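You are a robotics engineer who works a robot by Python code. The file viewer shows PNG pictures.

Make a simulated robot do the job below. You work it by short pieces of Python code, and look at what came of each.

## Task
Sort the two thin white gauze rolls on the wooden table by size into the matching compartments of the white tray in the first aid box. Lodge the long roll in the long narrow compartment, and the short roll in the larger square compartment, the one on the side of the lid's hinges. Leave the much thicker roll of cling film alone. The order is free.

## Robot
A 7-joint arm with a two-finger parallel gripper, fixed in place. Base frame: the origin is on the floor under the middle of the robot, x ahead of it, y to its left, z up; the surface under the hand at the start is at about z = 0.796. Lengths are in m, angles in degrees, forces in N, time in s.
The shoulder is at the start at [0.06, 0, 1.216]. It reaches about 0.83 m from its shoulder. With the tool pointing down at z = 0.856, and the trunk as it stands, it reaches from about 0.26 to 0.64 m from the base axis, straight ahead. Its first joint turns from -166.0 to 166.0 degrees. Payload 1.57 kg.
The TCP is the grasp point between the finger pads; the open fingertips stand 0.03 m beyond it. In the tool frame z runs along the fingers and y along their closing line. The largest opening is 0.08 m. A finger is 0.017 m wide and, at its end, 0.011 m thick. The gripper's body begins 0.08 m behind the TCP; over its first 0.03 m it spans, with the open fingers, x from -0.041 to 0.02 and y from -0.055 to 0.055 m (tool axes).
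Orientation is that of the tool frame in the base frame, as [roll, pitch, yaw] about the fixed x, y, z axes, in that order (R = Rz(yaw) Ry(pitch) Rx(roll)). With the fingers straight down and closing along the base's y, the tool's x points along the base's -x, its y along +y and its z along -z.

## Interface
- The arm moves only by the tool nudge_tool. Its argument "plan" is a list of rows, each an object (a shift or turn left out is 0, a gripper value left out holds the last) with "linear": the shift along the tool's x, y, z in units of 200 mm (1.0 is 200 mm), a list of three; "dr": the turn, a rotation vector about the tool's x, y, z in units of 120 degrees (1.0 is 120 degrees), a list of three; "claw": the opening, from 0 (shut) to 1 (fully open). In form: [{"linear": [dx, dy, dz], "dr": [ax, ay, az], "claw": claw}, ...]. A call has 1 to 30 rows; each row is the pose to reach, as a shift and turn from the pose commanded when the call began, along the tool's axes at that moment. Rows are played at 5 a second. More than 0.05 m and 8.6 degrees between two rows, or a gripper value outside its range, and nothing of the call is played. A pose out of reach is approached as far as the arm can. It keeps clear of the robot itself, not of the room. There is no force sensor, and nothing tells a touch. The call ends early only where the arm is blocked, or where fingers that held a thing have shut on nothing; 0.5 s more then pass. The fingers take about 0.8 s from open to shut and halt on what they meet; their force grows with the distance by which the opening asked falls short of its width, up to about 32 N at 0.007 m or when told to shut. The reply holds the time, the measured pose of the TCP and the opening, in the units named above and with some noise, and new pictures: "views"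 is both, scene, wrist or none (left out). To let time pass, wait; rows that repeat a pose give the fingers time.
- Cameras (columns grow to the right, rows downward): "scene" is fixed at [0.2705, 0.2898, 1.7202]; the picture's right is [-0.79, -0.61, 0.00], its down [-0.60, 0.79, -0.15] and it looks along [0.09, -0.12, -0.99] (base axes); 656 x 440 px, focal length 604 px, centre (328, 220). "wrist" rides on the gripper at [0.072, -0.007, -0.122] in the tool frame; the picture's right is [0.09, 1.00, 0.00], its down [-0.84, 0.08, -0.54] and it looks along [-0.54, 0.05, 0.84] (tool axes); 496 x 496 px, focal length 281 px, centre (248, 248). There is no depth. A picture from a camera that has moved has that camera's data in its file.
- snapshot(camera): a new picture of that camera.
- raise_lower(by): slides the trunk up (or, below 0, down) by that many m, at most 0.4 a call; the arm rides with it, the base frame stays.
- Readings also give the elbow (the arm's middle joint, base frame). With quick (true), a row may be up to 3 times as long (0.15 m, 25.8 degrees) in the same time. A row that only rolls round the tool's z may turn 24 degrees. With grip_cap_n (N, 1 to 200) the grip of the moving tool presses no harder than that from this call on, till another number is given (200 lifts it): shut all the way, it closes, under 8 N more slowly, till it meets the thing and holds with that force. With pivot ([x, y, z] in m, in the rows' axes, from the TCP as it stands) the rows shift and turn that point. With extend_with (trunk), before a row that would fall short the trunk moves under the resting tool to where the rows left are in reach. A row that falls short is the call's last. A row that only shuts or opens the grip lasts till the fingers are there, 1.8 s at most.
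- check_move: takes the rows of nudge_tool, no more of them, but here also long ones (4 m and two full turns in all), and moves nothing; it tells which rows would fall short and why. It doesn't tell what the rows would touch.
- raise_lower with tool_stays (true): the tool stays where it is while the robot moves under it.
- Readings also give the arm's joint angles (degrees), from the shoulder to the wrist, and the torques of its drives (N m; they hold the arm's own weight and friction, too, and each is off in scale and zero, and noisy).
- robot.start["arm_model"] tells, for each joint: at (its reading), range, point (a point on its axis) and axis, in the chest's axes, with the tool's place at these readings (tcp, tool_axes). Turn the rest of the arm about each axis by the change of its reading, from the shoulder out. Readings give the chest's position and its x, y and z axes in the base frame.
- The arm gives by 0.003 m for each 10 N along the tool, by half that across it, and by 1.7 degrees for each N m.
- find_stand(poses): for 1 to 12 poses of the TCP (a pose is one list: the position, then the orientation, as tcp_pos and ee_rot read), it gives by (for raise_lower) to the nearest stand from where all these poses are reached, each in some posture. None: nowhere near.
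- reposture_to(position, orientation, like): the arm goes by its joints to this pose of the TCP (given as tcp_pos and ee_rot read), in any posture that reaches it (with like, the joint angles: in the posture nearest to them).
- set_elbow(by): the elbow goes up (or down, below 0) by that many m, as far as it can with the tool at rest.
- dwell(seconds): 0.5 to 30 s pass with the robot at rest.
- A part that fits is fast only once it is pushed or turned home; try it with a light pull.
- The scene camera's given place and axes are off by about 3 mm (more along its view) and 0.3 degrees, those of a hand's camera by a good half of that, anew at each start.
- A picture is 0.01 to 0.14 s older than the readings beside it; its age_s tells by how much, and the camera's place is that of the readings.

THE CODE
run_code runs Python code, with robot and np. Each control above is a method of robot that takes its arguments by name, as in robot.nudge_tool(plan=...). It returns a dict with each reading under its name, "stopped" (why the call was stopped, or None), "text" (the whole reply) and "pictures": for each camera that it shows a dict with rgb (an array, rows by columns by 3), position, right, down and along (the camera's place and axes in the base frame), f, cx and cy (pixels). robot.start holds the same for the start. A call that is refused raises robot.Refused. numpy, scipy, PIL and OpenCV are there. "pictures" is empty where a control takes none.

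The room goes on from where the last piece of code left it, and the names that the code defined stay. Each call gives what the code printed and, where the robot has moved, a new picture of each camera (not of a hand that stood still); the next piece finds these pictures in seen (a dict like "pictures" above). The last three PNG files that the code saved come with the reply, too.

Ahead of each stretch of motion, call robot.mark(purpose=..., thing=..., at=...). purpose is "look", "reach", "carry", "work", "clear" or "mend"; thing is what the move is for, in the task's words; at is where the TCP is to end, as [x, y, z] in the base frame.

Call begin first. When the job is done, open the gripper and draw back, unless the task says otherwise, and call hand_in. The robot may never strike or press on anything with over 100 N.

Request:
begin()

```text
The code runs in /workdir/runs/start0.
clock: 0.0
tcp_pos: [0.4444, 0.1964, 1.0963]
ee_rot: [-180.0, 0.0, 180.0]
grip_width: 0.0801
joint angles: [17.2, 83.8, -65.3, 96.6, 86.2, -115.2, 77.1]
joint torques: [-0.35, 9.56, 5.76, 0.69, -0.04, 0.02, 0.02]
elbow: [0.3549, -0.061, 1.1964]
trunk travel left (down, up): [-0.591, 0.399]
chest position: [0.0006, 0.0004, 1.2165]
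chest axes: [[1.0, 0.0, 0.0], [0.0, 1.0, 0.0], [0.0, 0.0, 1.0]]
at 0 s; pictures: scene, wrist
```

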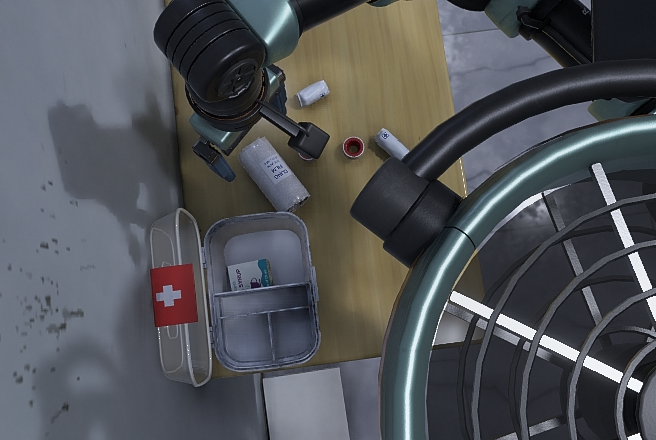

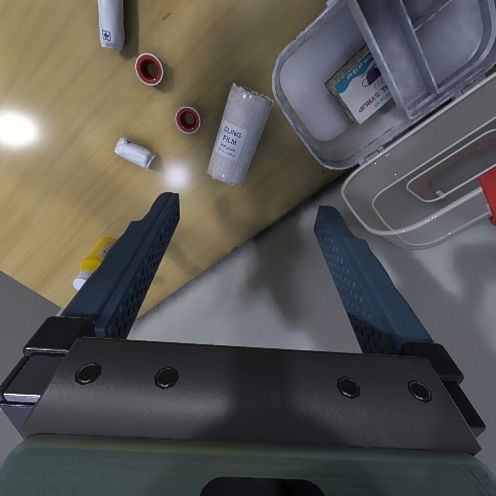

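```python
from PIL import Image
import json
print({k:v for k,v in robot.start.items() if k not in('pictures','text')})
S0=robot.start['pictures']['scene'];W0=robot.start['pictures']['wrist']
for p in (S0,W0): print({k:v for k,v in p.items() if k!='rgb'})
def crop(p,box,s,name):
    im=Image.fromarray(np.asarray(p['rgb']).astype(np.uint8)).crop(box)
    im=im.resize((im.width*s,im.height*s),Image.BICUBIC);im.save(name)
crop(S0,(140,190,340,400),5,'a.png')
crop(S0,(230,60,440,230),5,'b.png')
crop(W0,(0,0,496,300),3,'c.png')
```

```text
{'stopped': None, 'clock': 0.0, 'tcp_pos': [0.4444, 0.1964, 1.0963], 'ee_rot': [-180.0, 0.0, 180.0], 'grip_width': 0.0801, 'joint angles': [17.2, 83.8, -65.3, 96.6, 86.2, -115.2, 77.1], 'joint torques': [-0.35, 9.56, 5.76, 0.69, -0.04, 0.02, 0.02], 'elbow': [0.3549, -0.061, 1.1964], 'trunk travel left (down, up)': [-0.591, 0.399], 'chest position': [0.0006, 0.0004, 1.2165], 'chest axes': [[1.0, 0.0, 0.0], [0.0, 1.0, 0.0], [0.0, 0.0, 1.0]], 'arm_model': {'at': [17.18, 83.77, -65.32, 96.58, 86.17, -115.17, 77.14], 'range': [[-164.0, 164.0], [-66.0, 124.0], [-147.0, 147.0], [2.0, 147.0], [-164.0, 164.0], [-115.0, 115.0], [-172.0, 172.0]], 'point': [[0.06, 0.0, 0.09], [0.06, 0.0, 0.0], [0.1455, -0.0264, -0.0098], [0.3543, -0.0623, -0.02], [0.4032, 0.0166, 0.019], [0.4442, 0.1967, 0.1056], [0.4442, 0.1967, 0.0356]], 'axis': [[0.0, 0.0, -1.0], [-0.2954, -0.9554, 0.0], [0.9497, -0.2937, -0.1084], [-0.0292, -0.428, 0.9033], [0.2008, 0.8827, 0.4248], [0.9751, -0.222, 0.0003], [0.0002, -0.0005, -1.0]], 'slides': [False, False, False, False, False, False, False], 'tcp': [0.4442, 0.1966, -0.1194], 'tool_axes': [[-1.0, -0.0006, -0.0002], [-0.0006, 1.0, -0.0005], [0.0002, -0.0005, -1.0]]}}
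{'position': array([0.2705, 0.2898, 1.7202]), 'right': array([-0.794 , -0.6079,  0.    ]), 'down': array([-0.6013,  0.7854, -0.1471]), 'along': array([ 0.0894, -0.1168, -0.9891]), 'f': 604.4, 'cx': 328.0, 'cy': 220.0, 'age_s': 0.075}
{'position': array([0.3739, 0.1905, 1.2181]), 'right': array([-0.0911,  0.9959,  0.0012]), 'down': array([0.8368, 0.0758, 0.5422]), 'along': array([ 0.5398,  0.0505, -0.8402]), 'f': 281.0, 'cx': 248.0, 'cy': 248.0, 'age_s': 0.088}
at 0 s; pictures: a.png, b.png, c.png
```

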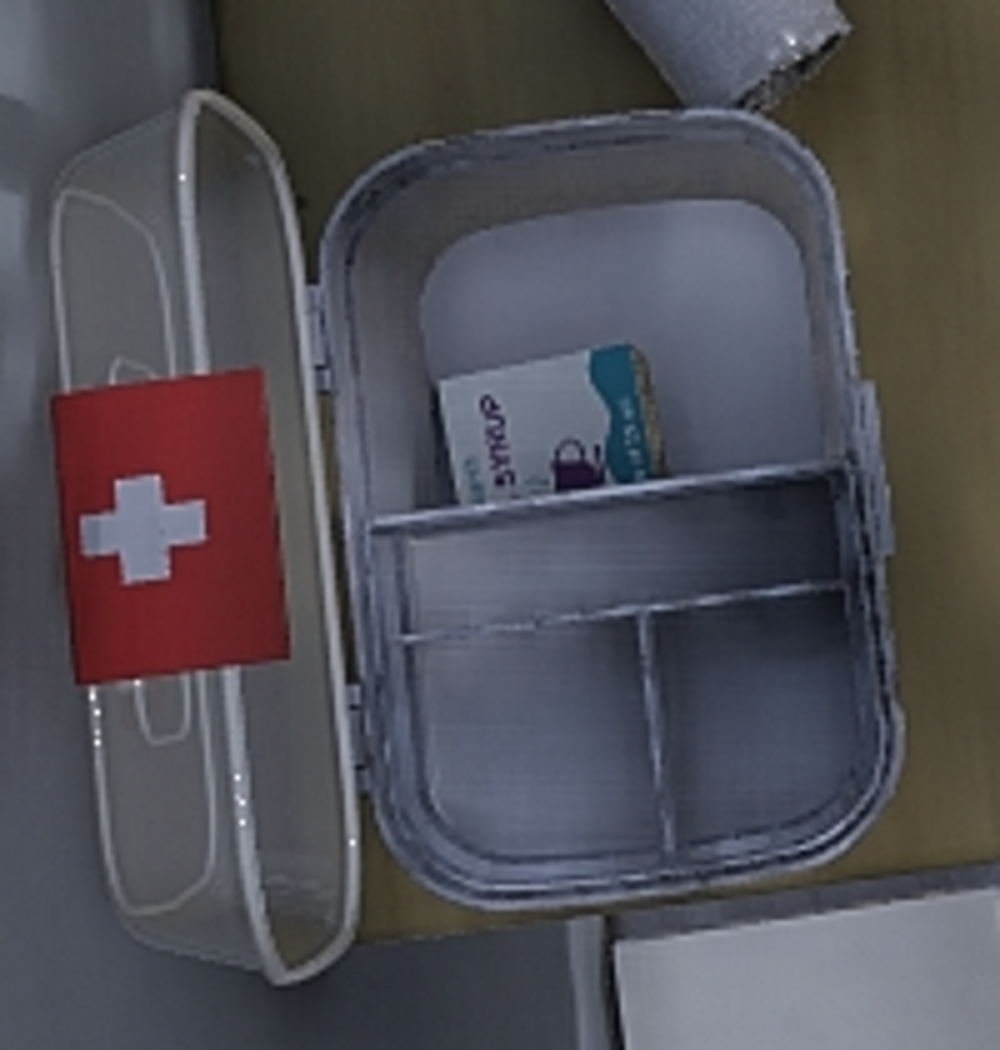

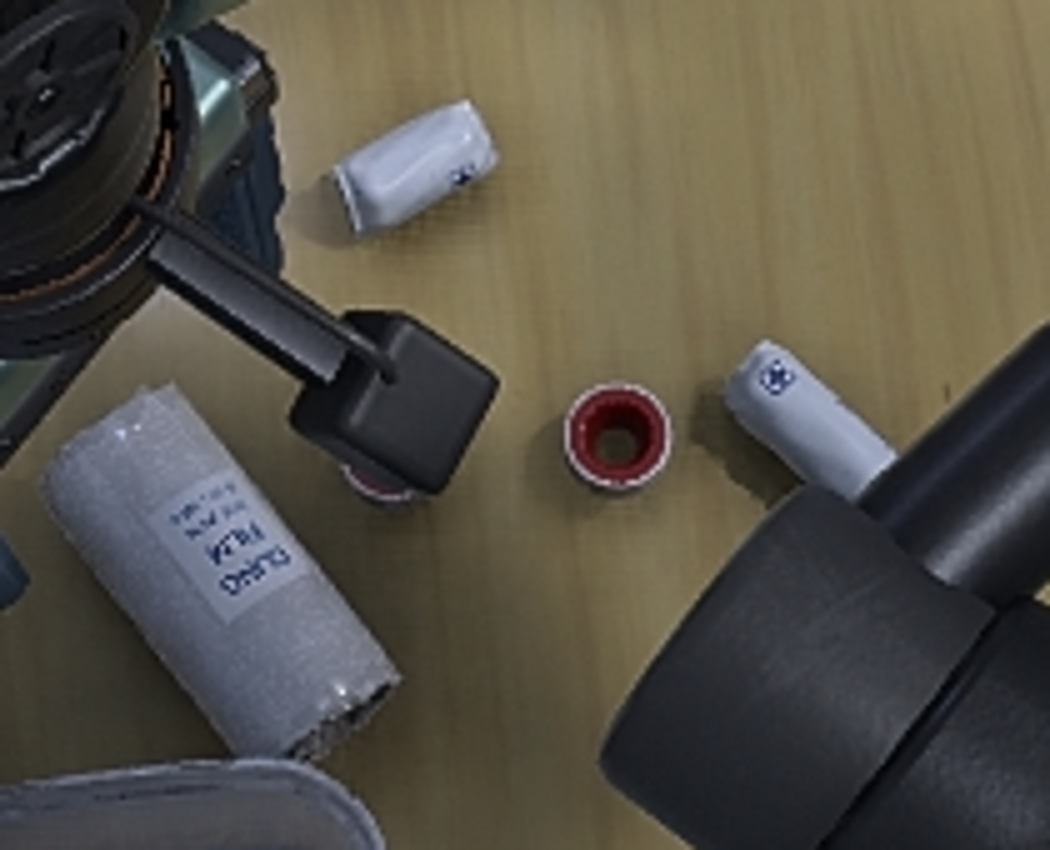

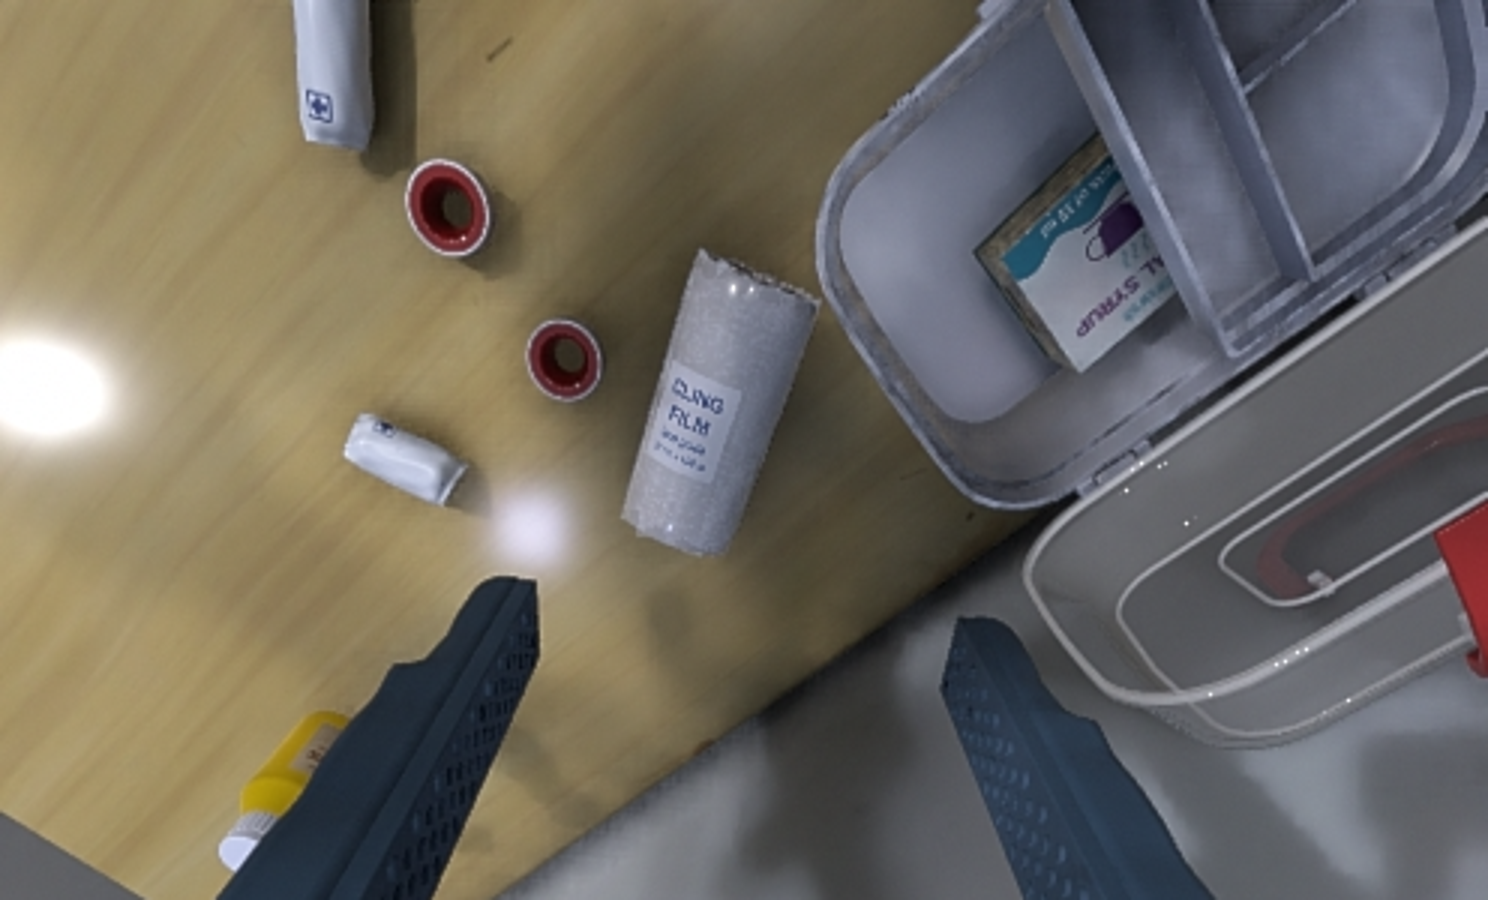

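```python
def ray(p,u,v):
    d=np.array(p['along'])+np.array(p['right'])*(u-p['cx'])/p['f']+np.array(p['down'])*(v-p['cy'])/p['f']
    return np.array(p['position']),d/np.linalg.norm(d)
def onz(p,u,v,z):
    o,d=ray(p,u,v);return o+d*(z-o[2])/d[2]
def tri(*obs):
    A=np.zeros((3,3));b=np.zeros(3);rs=[]
    for p,u,v in obs:
        o,d=ray(p,u,v);M=np.eye(3)-np.outer(d,d);A+=M;b+=M@o;rs.append((o,M))
    x=np.linalg.solve(A,b)
    return x.round(4),[round(float(np.linalg.norm(M@(x-o))),4) for o,M in rs]
def proj(p,X):
    d=np.array(X)-np.array(p['position']);z=d@np.array(p['along'])
    return np.array([p['cx']+p['f']*(d@np.array(p['right']))/z,p['cy']+p['f']*(d@np.array(p['down']))/z])
A=lambda x,y:(S0,140+x/5,190+y/5)
B=lambda x,y:(S0,230+x/5,60+y/5)
C=lambda x,y:(W0,x/3,y/3)
for n,a,c in [('tray corner',A(372,525),C(1232,352)),('junction',A(643,612),C(1243,90)),('div hinge end',A(395,640),C(1312,277)),
 ('syrup corner',A(440,380),C(1080,372)),('tape top',B(618,435),C(447,207)),('long cross',B(776,377),C(319,105)),('short cross',B(462,177),C(384,428)),
 ('short c1',B(335,168),C(444,505)),('short c2',B(358,235),C(467,466)),('hinge1',A(318,340),C(1115,468)),('hinge2',A(357,738),C(1405,265)),('red corner',A(262,368),C(1437,533)),('label',B(228,622),C(740,392))]:
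    print(n,tri(a,c))
```

```text
tray corner (array([0.4043, 0.3677, 0.8918]), [0.0011, 0.0011])
junction (array([0.332 , 0.3412, 0.8918]), [0.0004, 0.0004])
div hinge end (array([0.3799, 0.3881, 0.8876]), [0.0017, 0.0017])
syrup corner (array([0.4192, 0.3269, 0.8632]), [0.0012, 0.0012])
tape top (array([0.3877, 0.0733, 0.8262]), [0.0021, 0.0021])
long cross (array([0.36  , 0.0292, 0.826 ]), [0.0022, 0.0022])
short cross (array([0.4851, 0.0229, 0.7838]), [0.001, 0.001])
short c1 (array([0.5269, 0.0406, 0.762 ]), [0.0009, 0.0009])
short c2 (array([0.5141, 0.0461, 0.7309]), [0.0003, 0.0003])
hinge1 (array([0.4467, 0.3374, 0.8962]), [0.0013, 0.0013])
hinge2 (array([0.3723, 0.4144, 0.8925]), [0.0004, 0.0004])
red corner (array([0.4205, 0.3413, 1.0454]), [0.0013, 0.0013])
label (array([0.4354, 0.1951, 0.8802]), [0.001, 0.001])
at 0 s; pictures: none, as the robot has not moved
```

```python
import cv2
def avg(cam,n=6):
    ps=[robot.snapshot(camera=cam)['pictures'][cam] for i in range(n)]
    p=dict(ps[0]);p['rgb']=np.mean([q['rgb'].astype(float) for q in ps],0)
    for k in ('position','right','down','along'): p[k]=np.mean([q[k] for q in ps],0)
    return p
def ortho(p,c,half,z,name,res=0.0003,ang=0,gain=1.0,step=0.02):
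    n=int(2*half/res)
    a=np.radians(ang);e1=np.array([np.cos(a),np.sin(a),0]);e2=np.array([-np.sin(a),np.cos(a),0])
    g=(np.arange(n)+.5)*res-half
    U,V=np.meshgrid(g,-g)
    X=np.array([c[0],c[1],z])+U[...,None]*e1+V[...,None]*e2
    d=X-p['position'];zz=d@p['along']
    u=p['cx']+p['f']*(d@p['right'])/zz-.5;v=p['cy']+p['f']*(d@p['down'])/zz-.5
    im=cv2.remap(np.asarray(p['rgb'],np.float32),u.astype(np.float32),v.astype(np.float32),cv2.INTER_CUBIC)
    im=np.ascontiguousarray(np.clip(im*gain,0,255).astype(np.uint8))
    k=int(half/step)
    for i in range(-k,k+1):
        t=int((i*step+half)/res)
        cv2.putText(im,'%d'%round(i*step*1000),(t-10,12),0,0.4,(255,255,0),1)
        cv2.putText(im,'%d'%round(-i*step*1000),(0,t+4),0,0.4,(255,255,0),1)
        for j in range(-k,k+1):
            cv2.drawMarker(im,(t,int((j*step+half)/res)),(0,255,0),cv2.MARKER_CROSS,7,1)
    Image.fromarray(im).save(name)
S1=avg('scene');W1=avg('wrist')
ortho(S1,(0.36,0.33),0.15,0.892,'a.png',gain=1.6)
ortho(W1,(0.36,0.33),0.15,0.892,'b.png',gain=1.4)
ortho(W1,(0.40,0.04),0.15,0.810,'c.png')
```

```text
at 0 s; pictures: a.png, b.png, c.png
```

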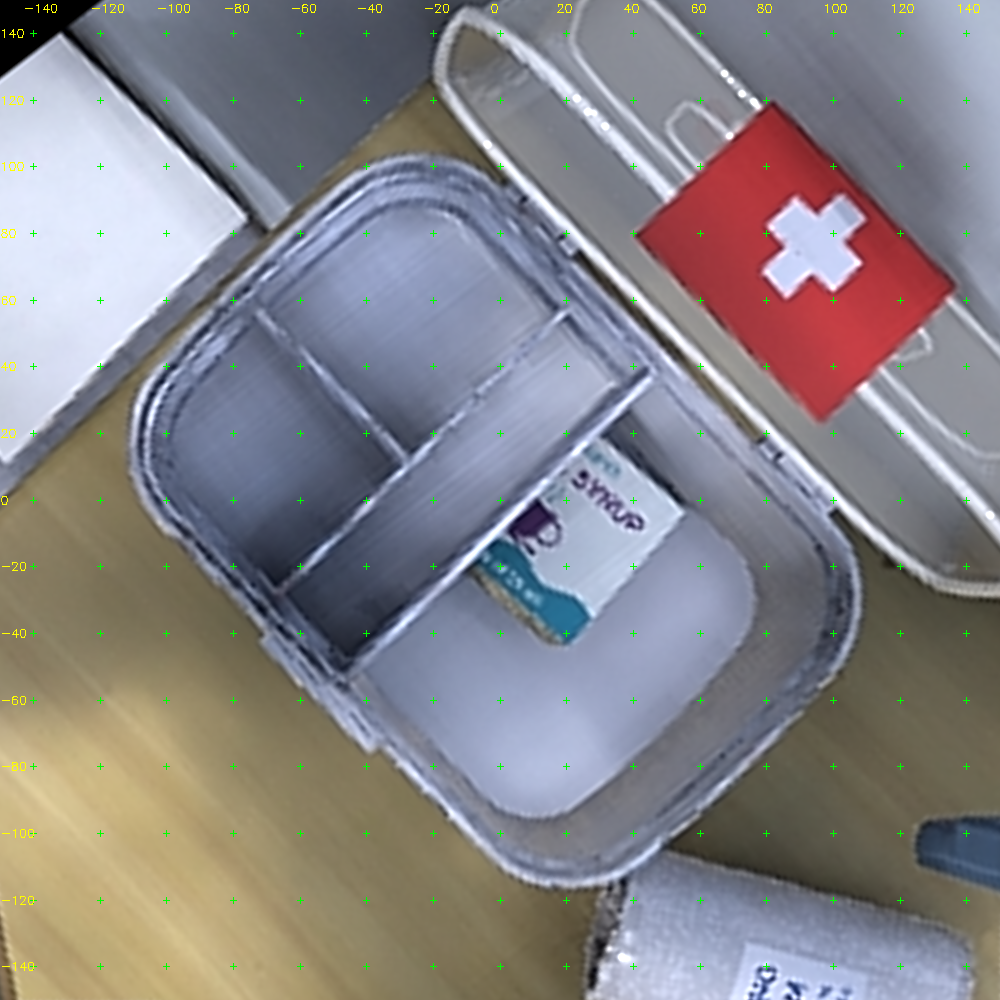

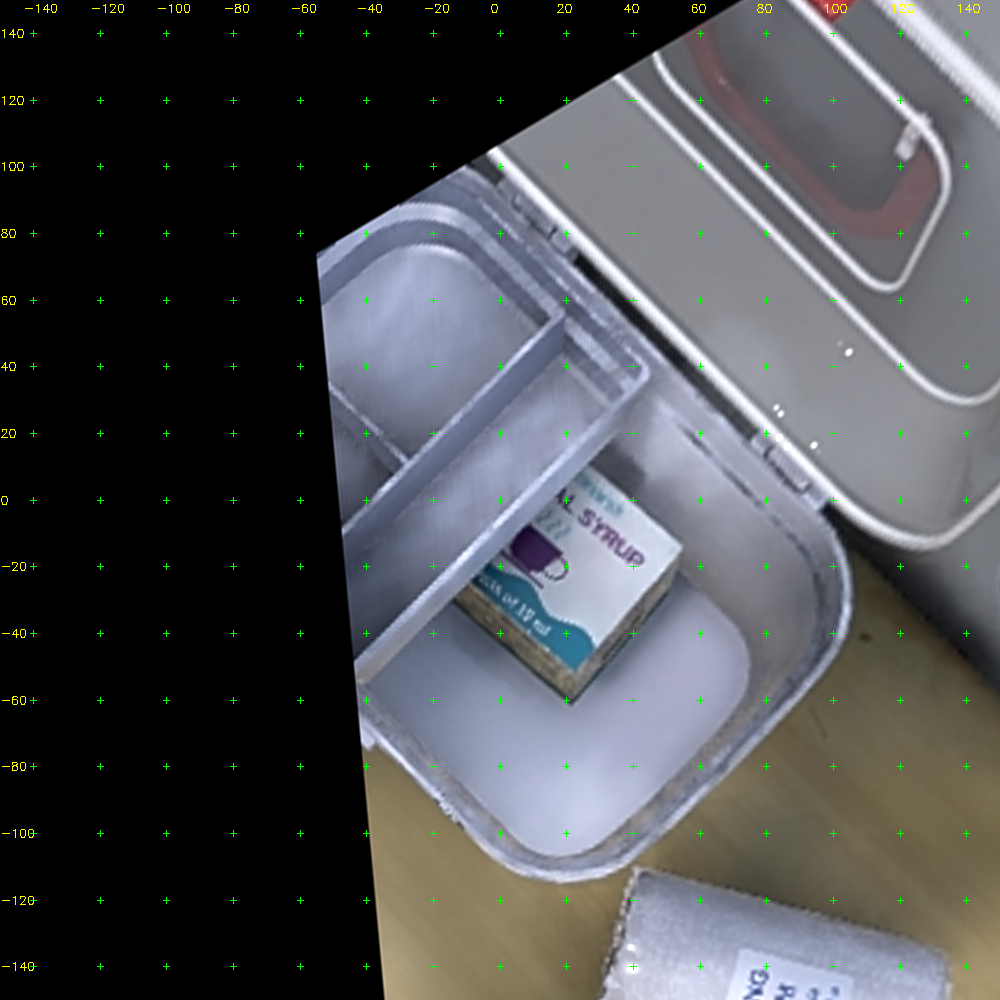

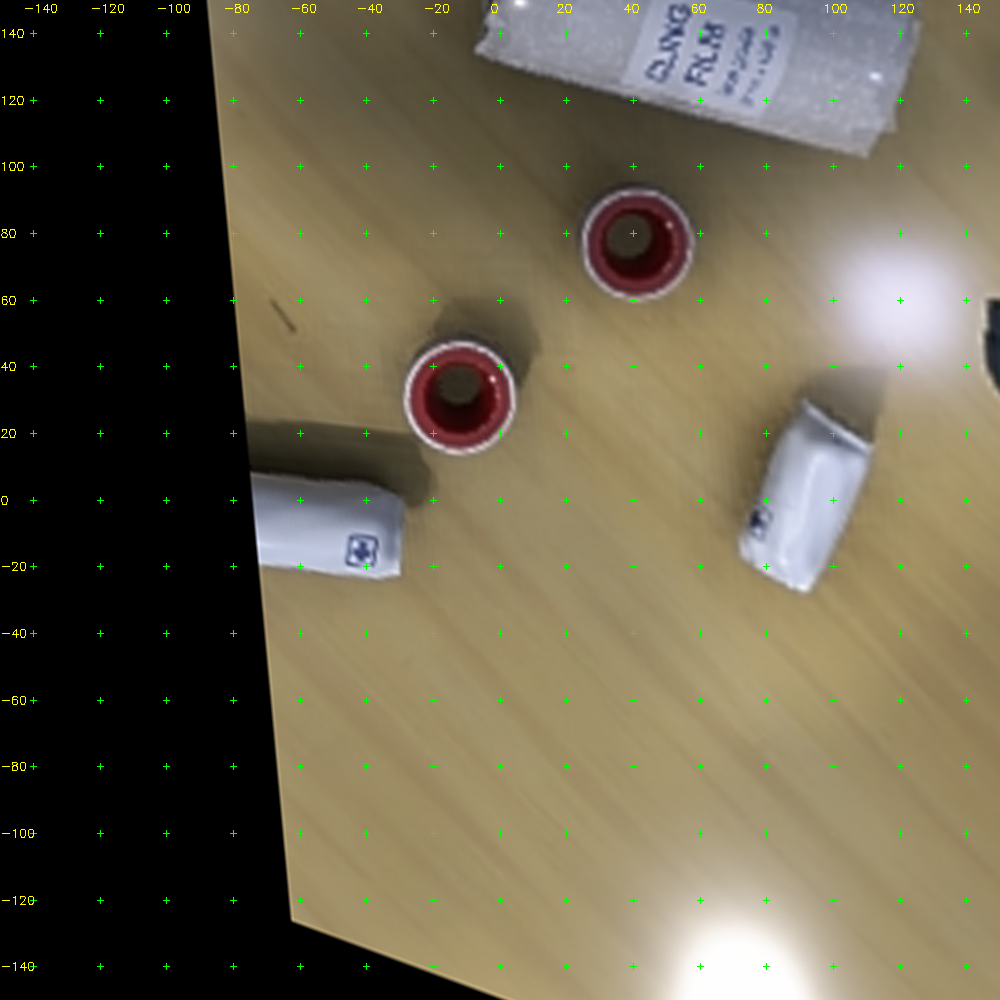

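```python
ortho(S1,(0.33,0.36),0.09,0.892,'a.png',res=0.00018,ang=45,gain=1.7,step=0.01)
ortho(W1,(0.33,0.36),0.09,0.892,'b.png',res=0.00018,ang=45,gain=1.5,step=0.01)
crop(S1,(0,0,656,440),2,'c.png')
```

```text
at 0 s; pictures: a.png, b.png, c.png
```

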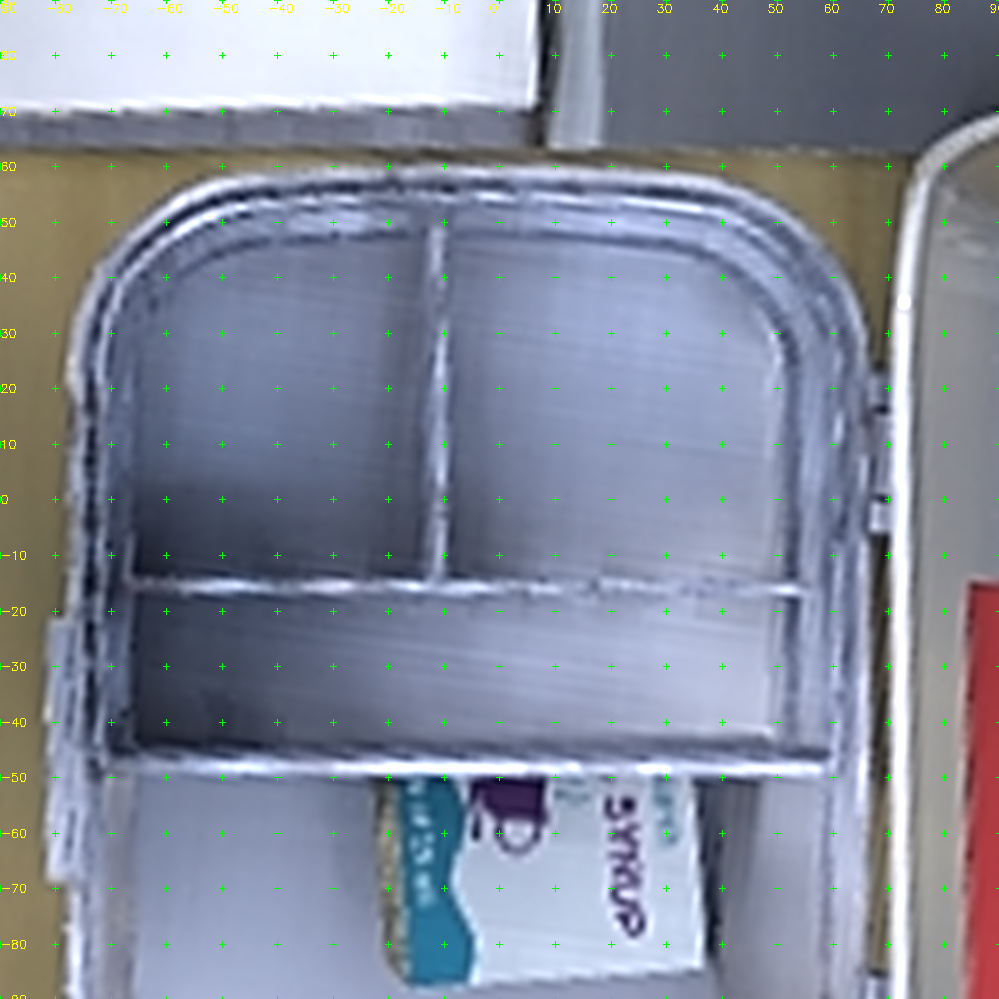

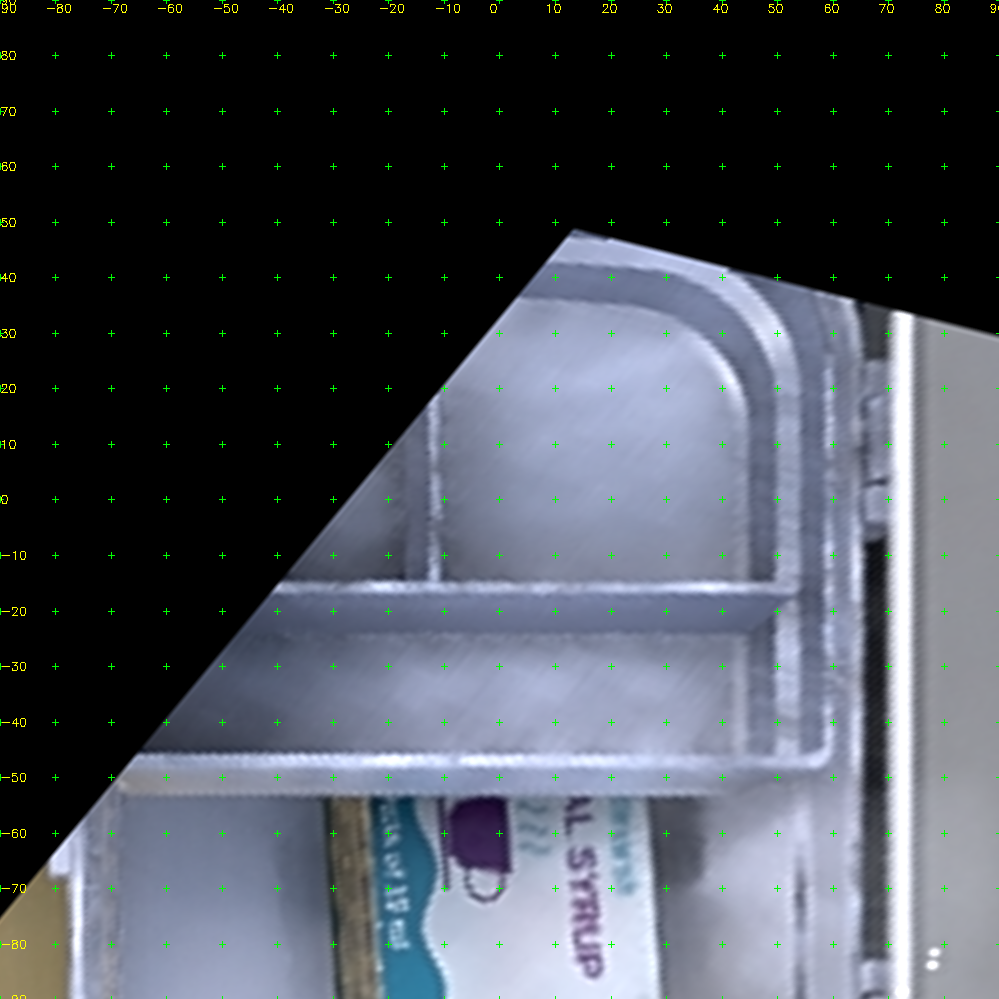

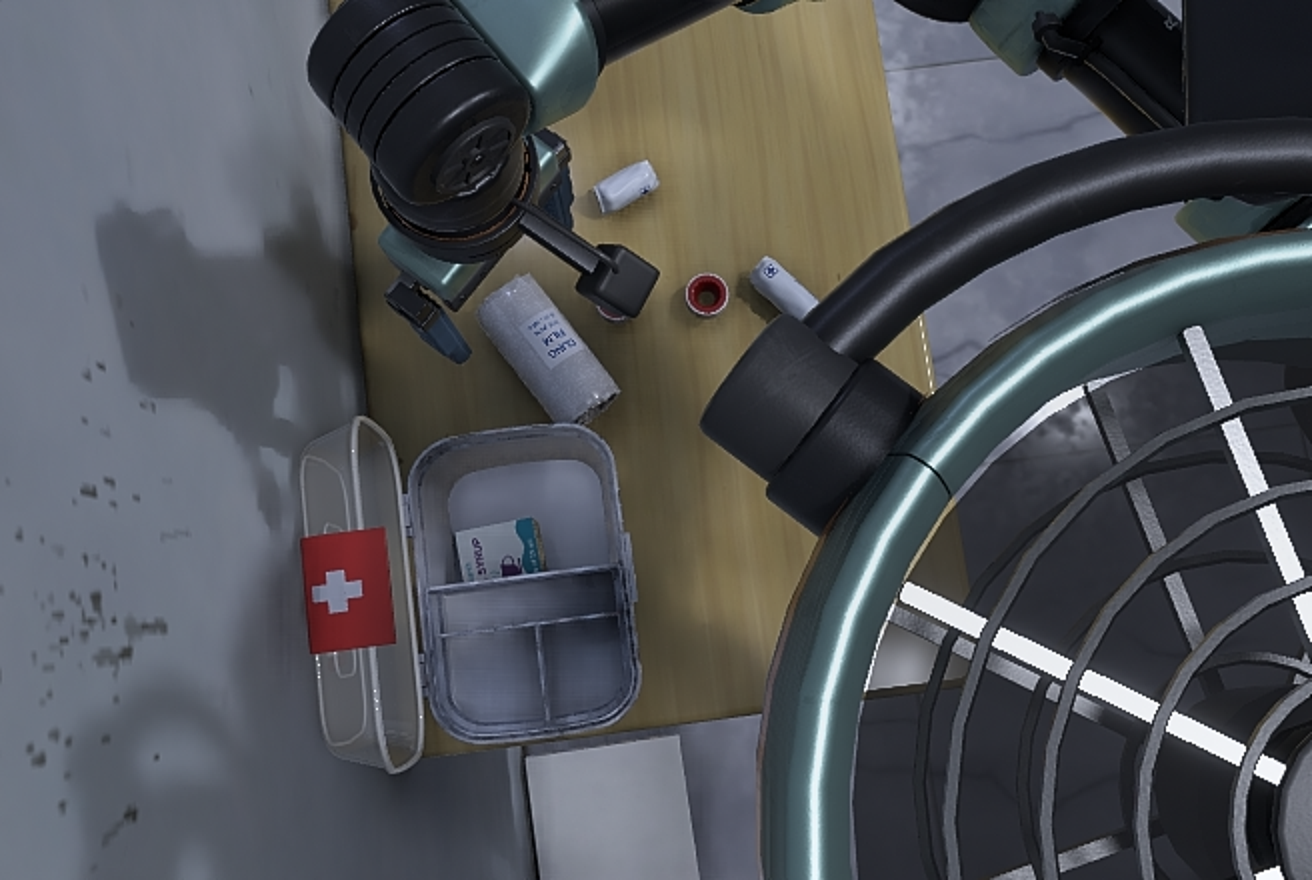

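```python
from scipy.spatial.transform import Rotation as Rot, Slerp
from scipy.interpolate import CubicSpline
Rdown=np.diag([-1.,1,-1])
def RR(yaw,tilt=0):
    # tilt>0: the hand's body leans toward the camera's side (tool +x)
    return Rot.from_euler('z',yaw,degrees=True).as_matrix()@Rdown@Rot.from_euler('y',-tilt,degrees=True).as_matrix()
def eul(R): return Rot.from_matrix(R).as_euler('xyz',degrees=True).tolist()
cmd={'p':np.array(robot.start['tcp_pos']),'R':RR(0),'c':1.0}
def rows_of(poses):
    out=[]
    for p,R,c in poses:
        r={'linear':(cmd['R'].T@(np.array(p)-cmd['p'])/0.2).tolist(),'dr':(Rot.from_matrix(cmd['R'].T@R).as_rotvec(degrees=True)/120).tolist()}
        if c is not None: r['claw']=float(c)
        out.append(r)
    return out
def path(ctrl,R1=None,c1=None,step=0.035,astep=7,rot=(0,1),nmin=2):
    # Bezier from the commanded pose through control points, eased
    P=[cmd['p']]+[np.array(q,float) for q in ctrl]
    R1=cmd['R'] if R1 is None else R1
    t=np.linspace(0,1,400)[:,None];Q=[np.tile(q,(400,1)) for q in P]
    while len(Q)>1: Q=[(1-t)*a+t*b for a,b in zip(Q[:-1],Q[1:])]
    Q=Q[0];s=np.r_[0,np.cumsum(np.linalg.norm(np.diff(Q,axis=0),axis=1))];L=s[-1]
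    sl=Slerp([0,1],Rot.from_matrix([cmd['R'],R1]))
    for n in range(nmin,31):
        u=np.arange(n+1)/n;u=0.35*u+0.65*(3*u**2-2*u**3)
        pts=np.stack([np.interp(u*L,s,Q[:,i]) for i in range(3)],1)
        Rs=sl(np.clip((u-rot[0])/(rot[1]-rot[0]),0,1))
        da=np.degrees((Rs[:-1].inv()*Rs[1:]).magnitude()).max()
        if np.linalg.norm(np.diff(pts,axis=0),axis=1).max()<=step and da<=astep: break
    return [(pts[i],Rs[i].as_matrix(),None if c1 is None else cmd['c']+(c1-cmd['c'])*min(1,i/min(n,4))) for i in range(1,n+1)]
def go(poses,**kw):
    global last
    last=robot.nudge_tool(plan=rows_of(poses),**kw)
    cmd['p']=np.array(poses[-1][0]);cmd['R']=poses[-1][1]
    for p in poses:
        if p[2] is not None: cmd['c']=p[2]
    print(last['text']);print('cmd',cmd['p'].round(4),np.round(eul(cmd['R']),1))
    return last
a=np.radians(44.8);E1=np.array([np.cos(a),np.sin(a),0]);E2=np.array([-np.sin(a),np.cos(a),0])
def BX(u,v,z): return np.array([0.33,0.36,z])+E1*u/1000+E2*v/1000
print(RR(45,20)[:,2])
print(robot.find_stand(poses=[[0.322,0.033,0.83]+eul(RR(-3)),list(BX(-7,-31,0.92))+eul(RR(45)),[0.491,0.04,0.83]+eul(RR(68,18)),list(BX(20,16,0.91))+eul(RR(45,18))])['text'])
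P1=path([[0.34,0.05,1.05],[0.322,0.034,0.90]],RR(-3),0.6)
print(len(P1),robot.check_move(plan=rows_of(P1))['text'])
```

```text
[ 0.24184476  0.24184476 -0.93969262]
by: 0.0
12 every row is in reach
at 0 s; pictures: scene, wrist
```

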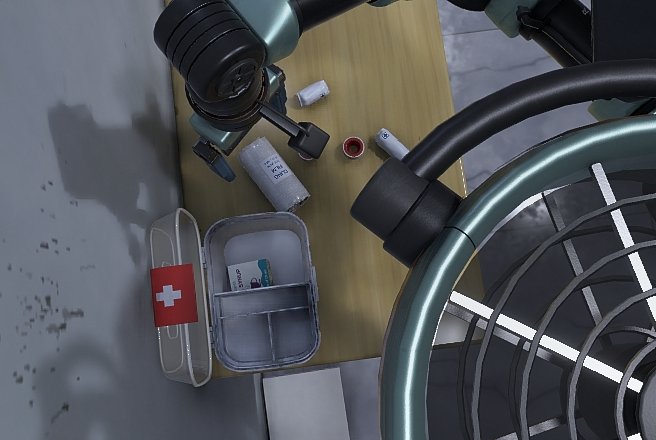

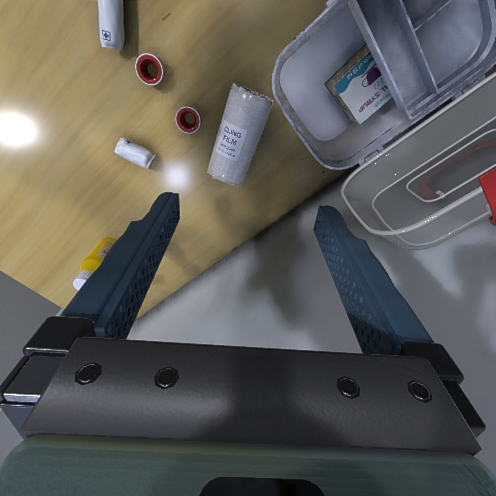

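```python
robot.mark(purpose='reach',thing='long gauze roll',at=[0.322,0.034,0.83])
go(P1)
W2=avg('wrist');S2=avg('scene')
ortho(W2,(0.322,0.034),0.09,0.809,'a.png',res=0.00018,step=0.01)
crop(W2,(0,0,496,496),2,'b.png')
```

```text
clock: 2.8
tcp_pos: [0.3217, 0.0336, 0.9009]
ee_rot: [-180.0, 0.1, 177.0]
grip_width: 0.0479
joint angles: [63.1, 79.6, -106.5, 136.6, 70.8, -86.5, 78.6]
joint torques: [-0.26, 6.42, 5.08, 1.97, -0.07, 0.11, 0.1]
elbow: [0.2203, -0.2485, 1.1522]
joints allow a turn about the tool's z of: [100.0, -250.0]
trunk travel left (down, up): [-0.591, 0.399]
chest position: [0.0005, 0.0003, 1.2168]
chest axes: [[1.0, 0.0, 0.0001], [0.0, 1.0, 0.0001], [-0.0001, -0.0001, 1.0]]
cmd [0.322 0.034 0.9  ] [-180.    0.  177.]
at 3 s; pictures: scene, wrist, a.png, b.png
```

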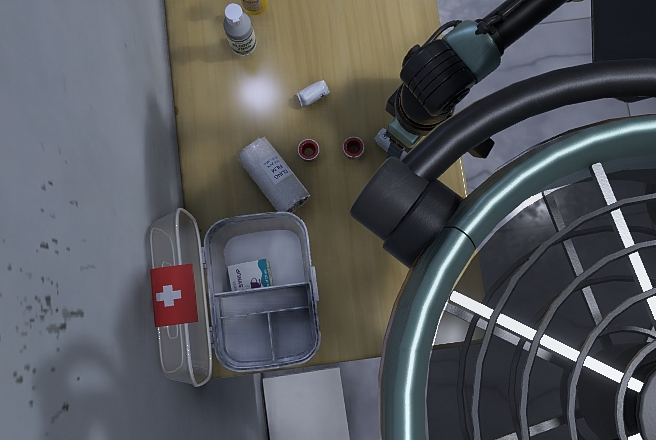

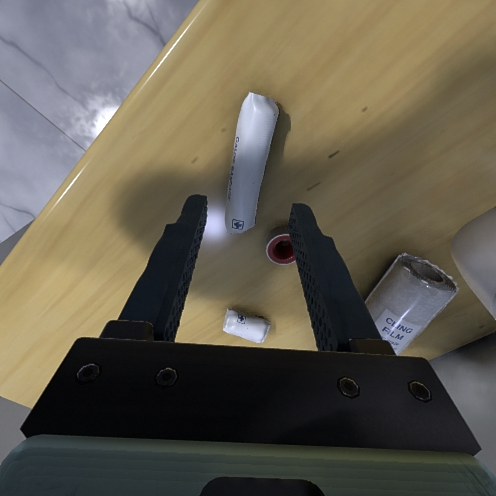

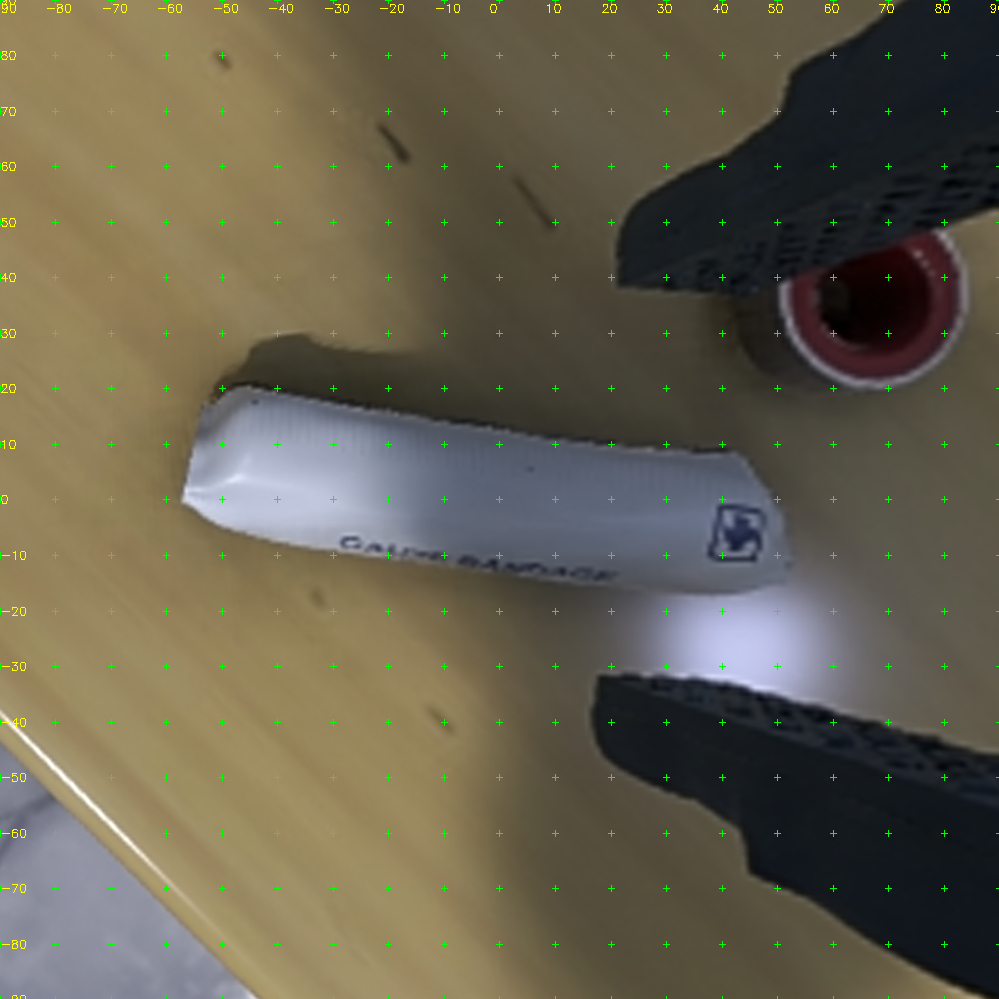

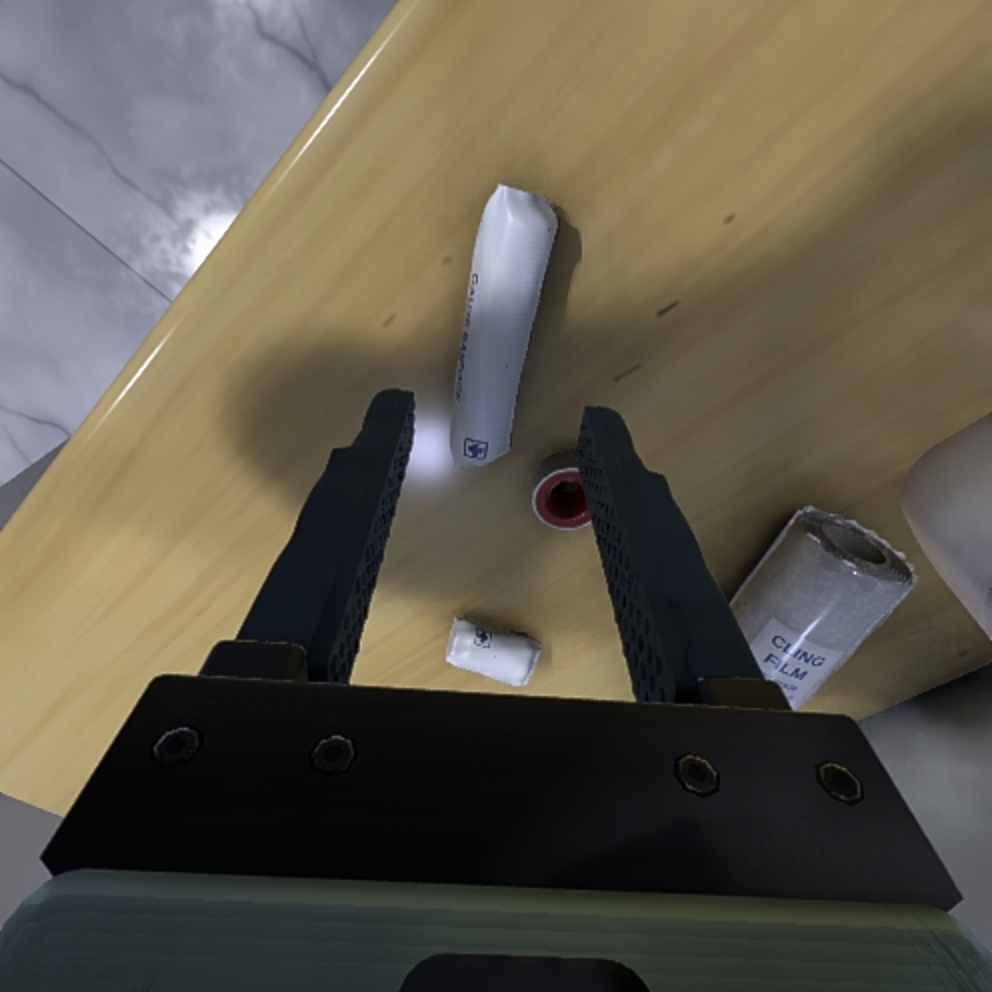

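```python
D=lambda x,y:(W2,x/2,y/2)
C=lambda x,y:(W1,x/3,y/3)
print('scratch',tri(C(499,49),D(627,373)))
print('cross',tri(C(319,105),D(475,449)))
print('short cross',tri(C(384,428),D(483,637)))
print('tape',tri(C(447,207),D(565,498)))
print('short c',tri(C(444,505),D(526,684)),tri(C(467,466),D(542,648)),tri(C(362,414),D(456,618)),tri(C(345,454),D(446,660)))
ortho(W1,(0.36,0.07),0.06,0.796,'a.png',res=0.00018,step=0.01)
ortho(W2,(0.36,0.07),0.06,0.796,'b.png',res=0.00018,step=0.01,gain=1.4)
ortho(W2,(0.320,0.0347),0.07,0.8085,'c.png',res=0.00014,step=0.01,ang=-7.5,gain=1.3)
```

```text
scratch (array([0.3334, 0.0911, 0.7944]), [0.0003, 0.0003])
cross (array([0.3586, 0.0282, 0.8197]), [0.0004, 0.0004])
short cross (array([0.4769, 0.0338, 0.8116]), [0.0004, 0.0004])
tape (array([0.3878, 0.0695, 0.8088]), [0.0008, 0.0008])
short c (array([0.5094, 0.059 , 0.8154]), [0.0003, 0.0003]) (array([0.4935, 0.0677, 0.803 ]), [0.0001, 0.0001]) (array([0.4747, 0.0193, 0.7999]), [0.0003, 0.0003]) (array([0.4896, 0.0151, 0.8162]), [0.0005, 0.0005])
at 3 s; pictures: a.png, b.png, c.png
```

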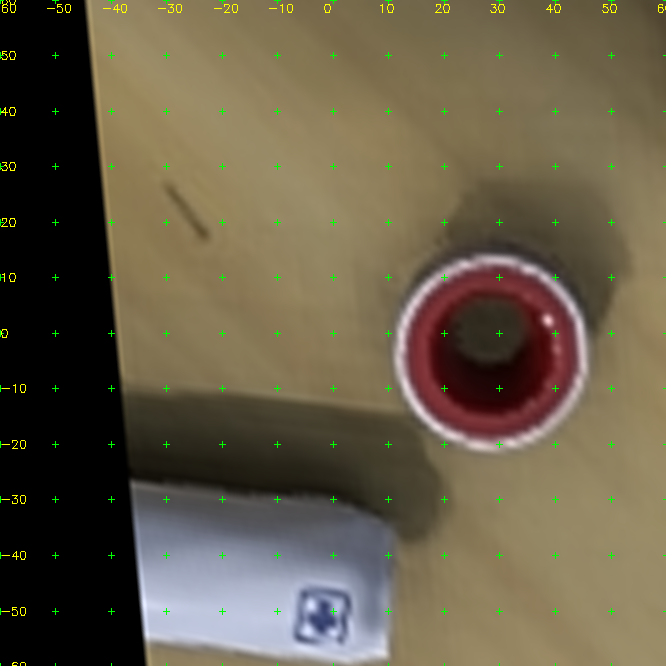

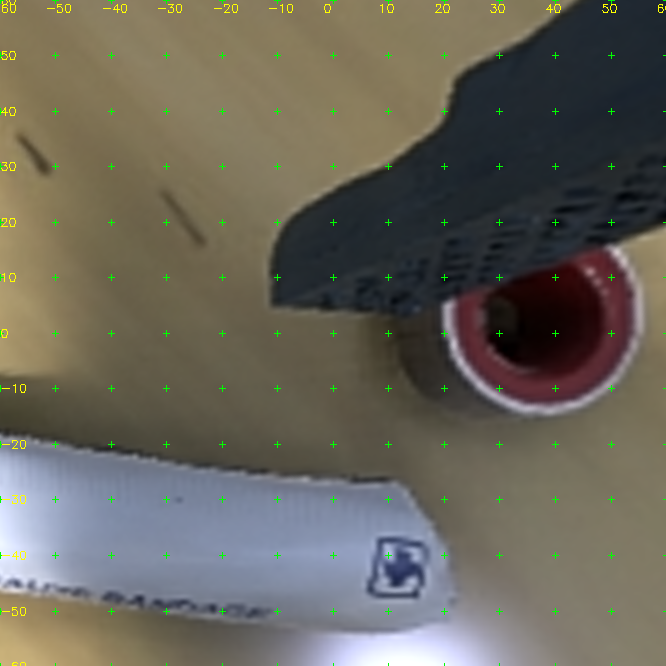

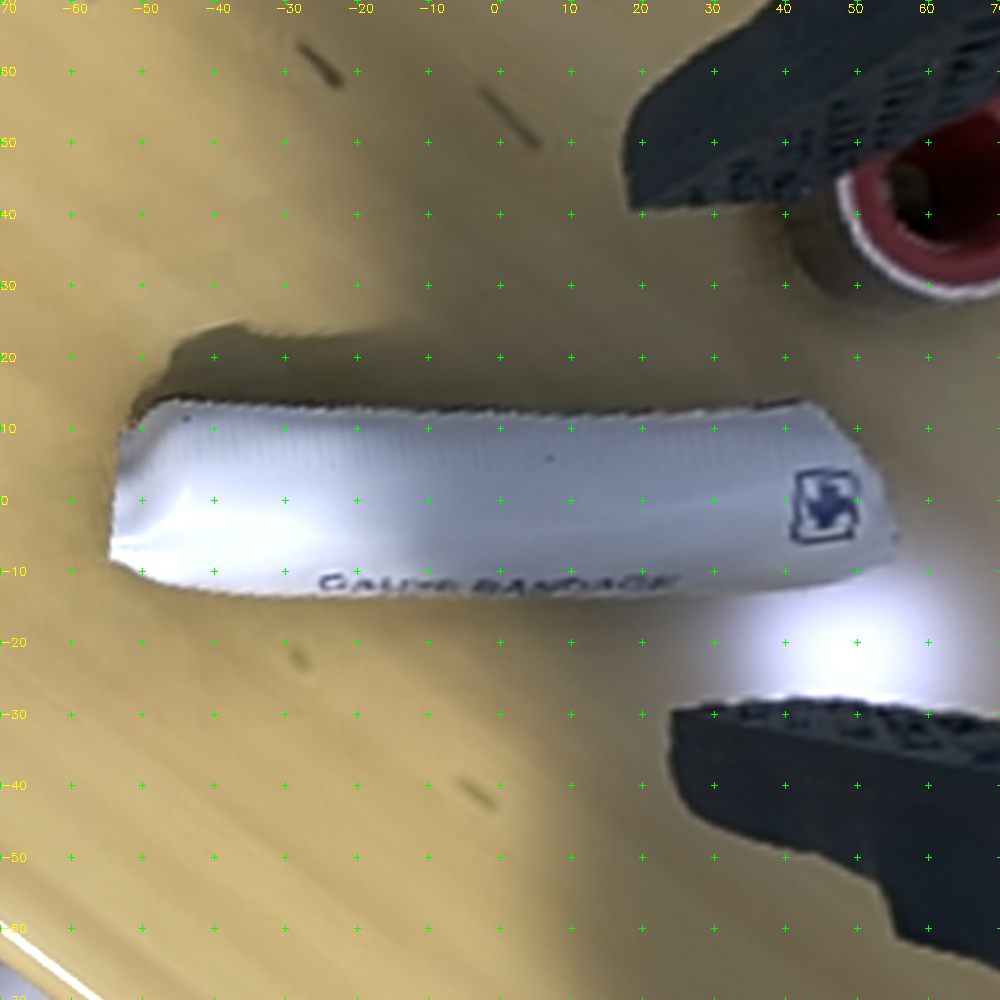

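```python
Rm=Rot.from_euler('xyz',last['ee_rot'],degrees=True).as_matrix();pm=np.array(last['tcp_pos'])
for (u,v),y in (((207,196),-0.024),((292.3,203),0.024)):
    o,d=ray(W2,u,v);o=Rm.T@(o-pm);d=Rm.T@d
    print((o+d*(0.03-o[2])/d[2]).round(4))
crop(W2,(150,170,350,350),5,'a.png')
im=np.asarray(Image.open('a.png')).astype(float);Image.fromarray((255*(im/255)**0.55).astype(np.uint8)).save('a.png')
```

```text
[ 0.007 -0.023  0.03 ]
[0.0071 0.0265 0.03  ]
at 3 s; pictures: a.png
```

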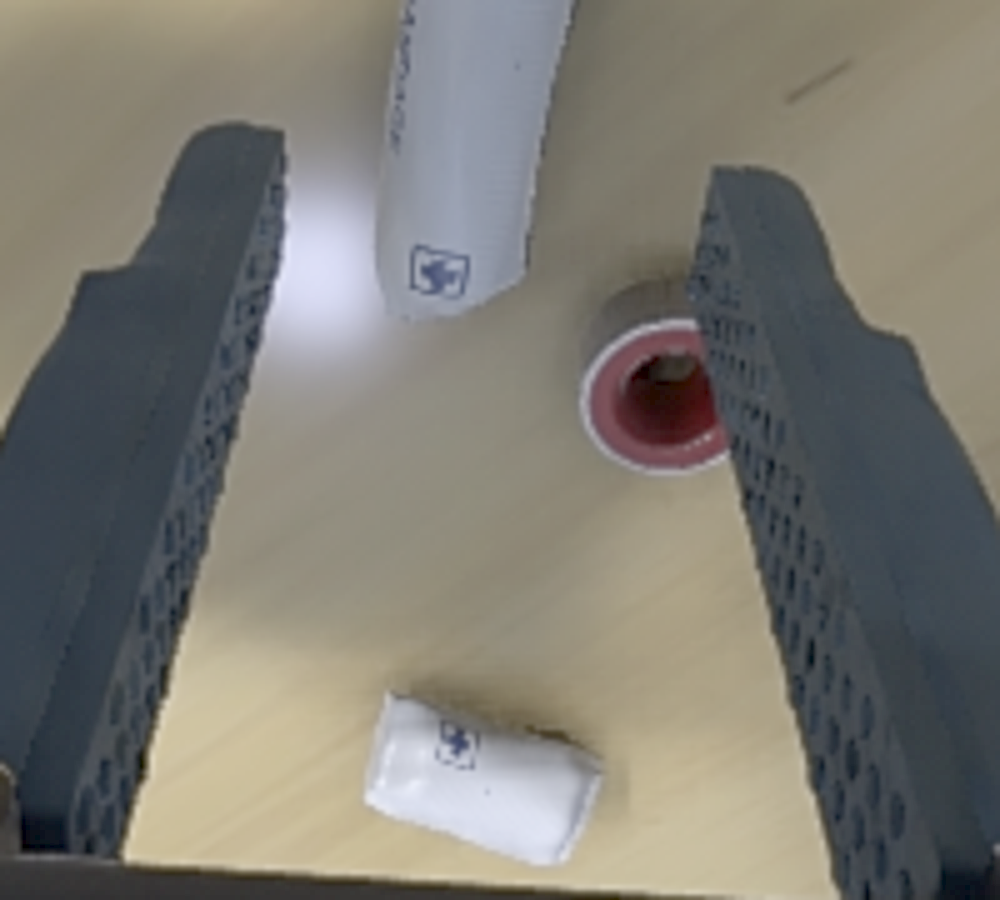

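```python
G=np.array([0.318,0.0332,0.8325])
robot.mark(purpose='reach',thing='long gauze roll',at=G.tolist())
P=path([[G[0],G[1],0.87],G],RR(-7.5),None,step=0.025,rot=(0,0.6))
P+=[(G,RR(-7.5),0.0)]
go(P,grip_cap_n=12)
W3=avg('wrist',4);crop(W3,(130,40,370,320),4,'a.png')
```

```text
clock: 7.1
tcp_pos: [0.3172, 0.0323, 0.8326]
ee_rot: [180.0, -0.1, 172.7]
grip_width: 0.0065
joint angles: [63.8, 73.4, -117.6, 130.9, 59.1, -81.4, 80.9]
joint torques: [-0.45, 5.78, 4.59, 2.38, 0.01, 0.04, 0.0]
elbow: [0.2071, -0.2417, 1.1178]
joints allow a turn about the tool's z of: [120.0, -280.0]
trunk travel left (down, up): [-0.591, 0.399]
chest position: [0.0006, 0.0004, 1.2168]
chest axes: [[1.0, 0.0, 0.0], [0.0, 1.0, 0.0], [0.0, 0.0, 1.0]]
cmd [0.318  0.0332 0.8325] [180.    0.  172.5]
at 7 s; pictures: scene, wrist, a.png
```

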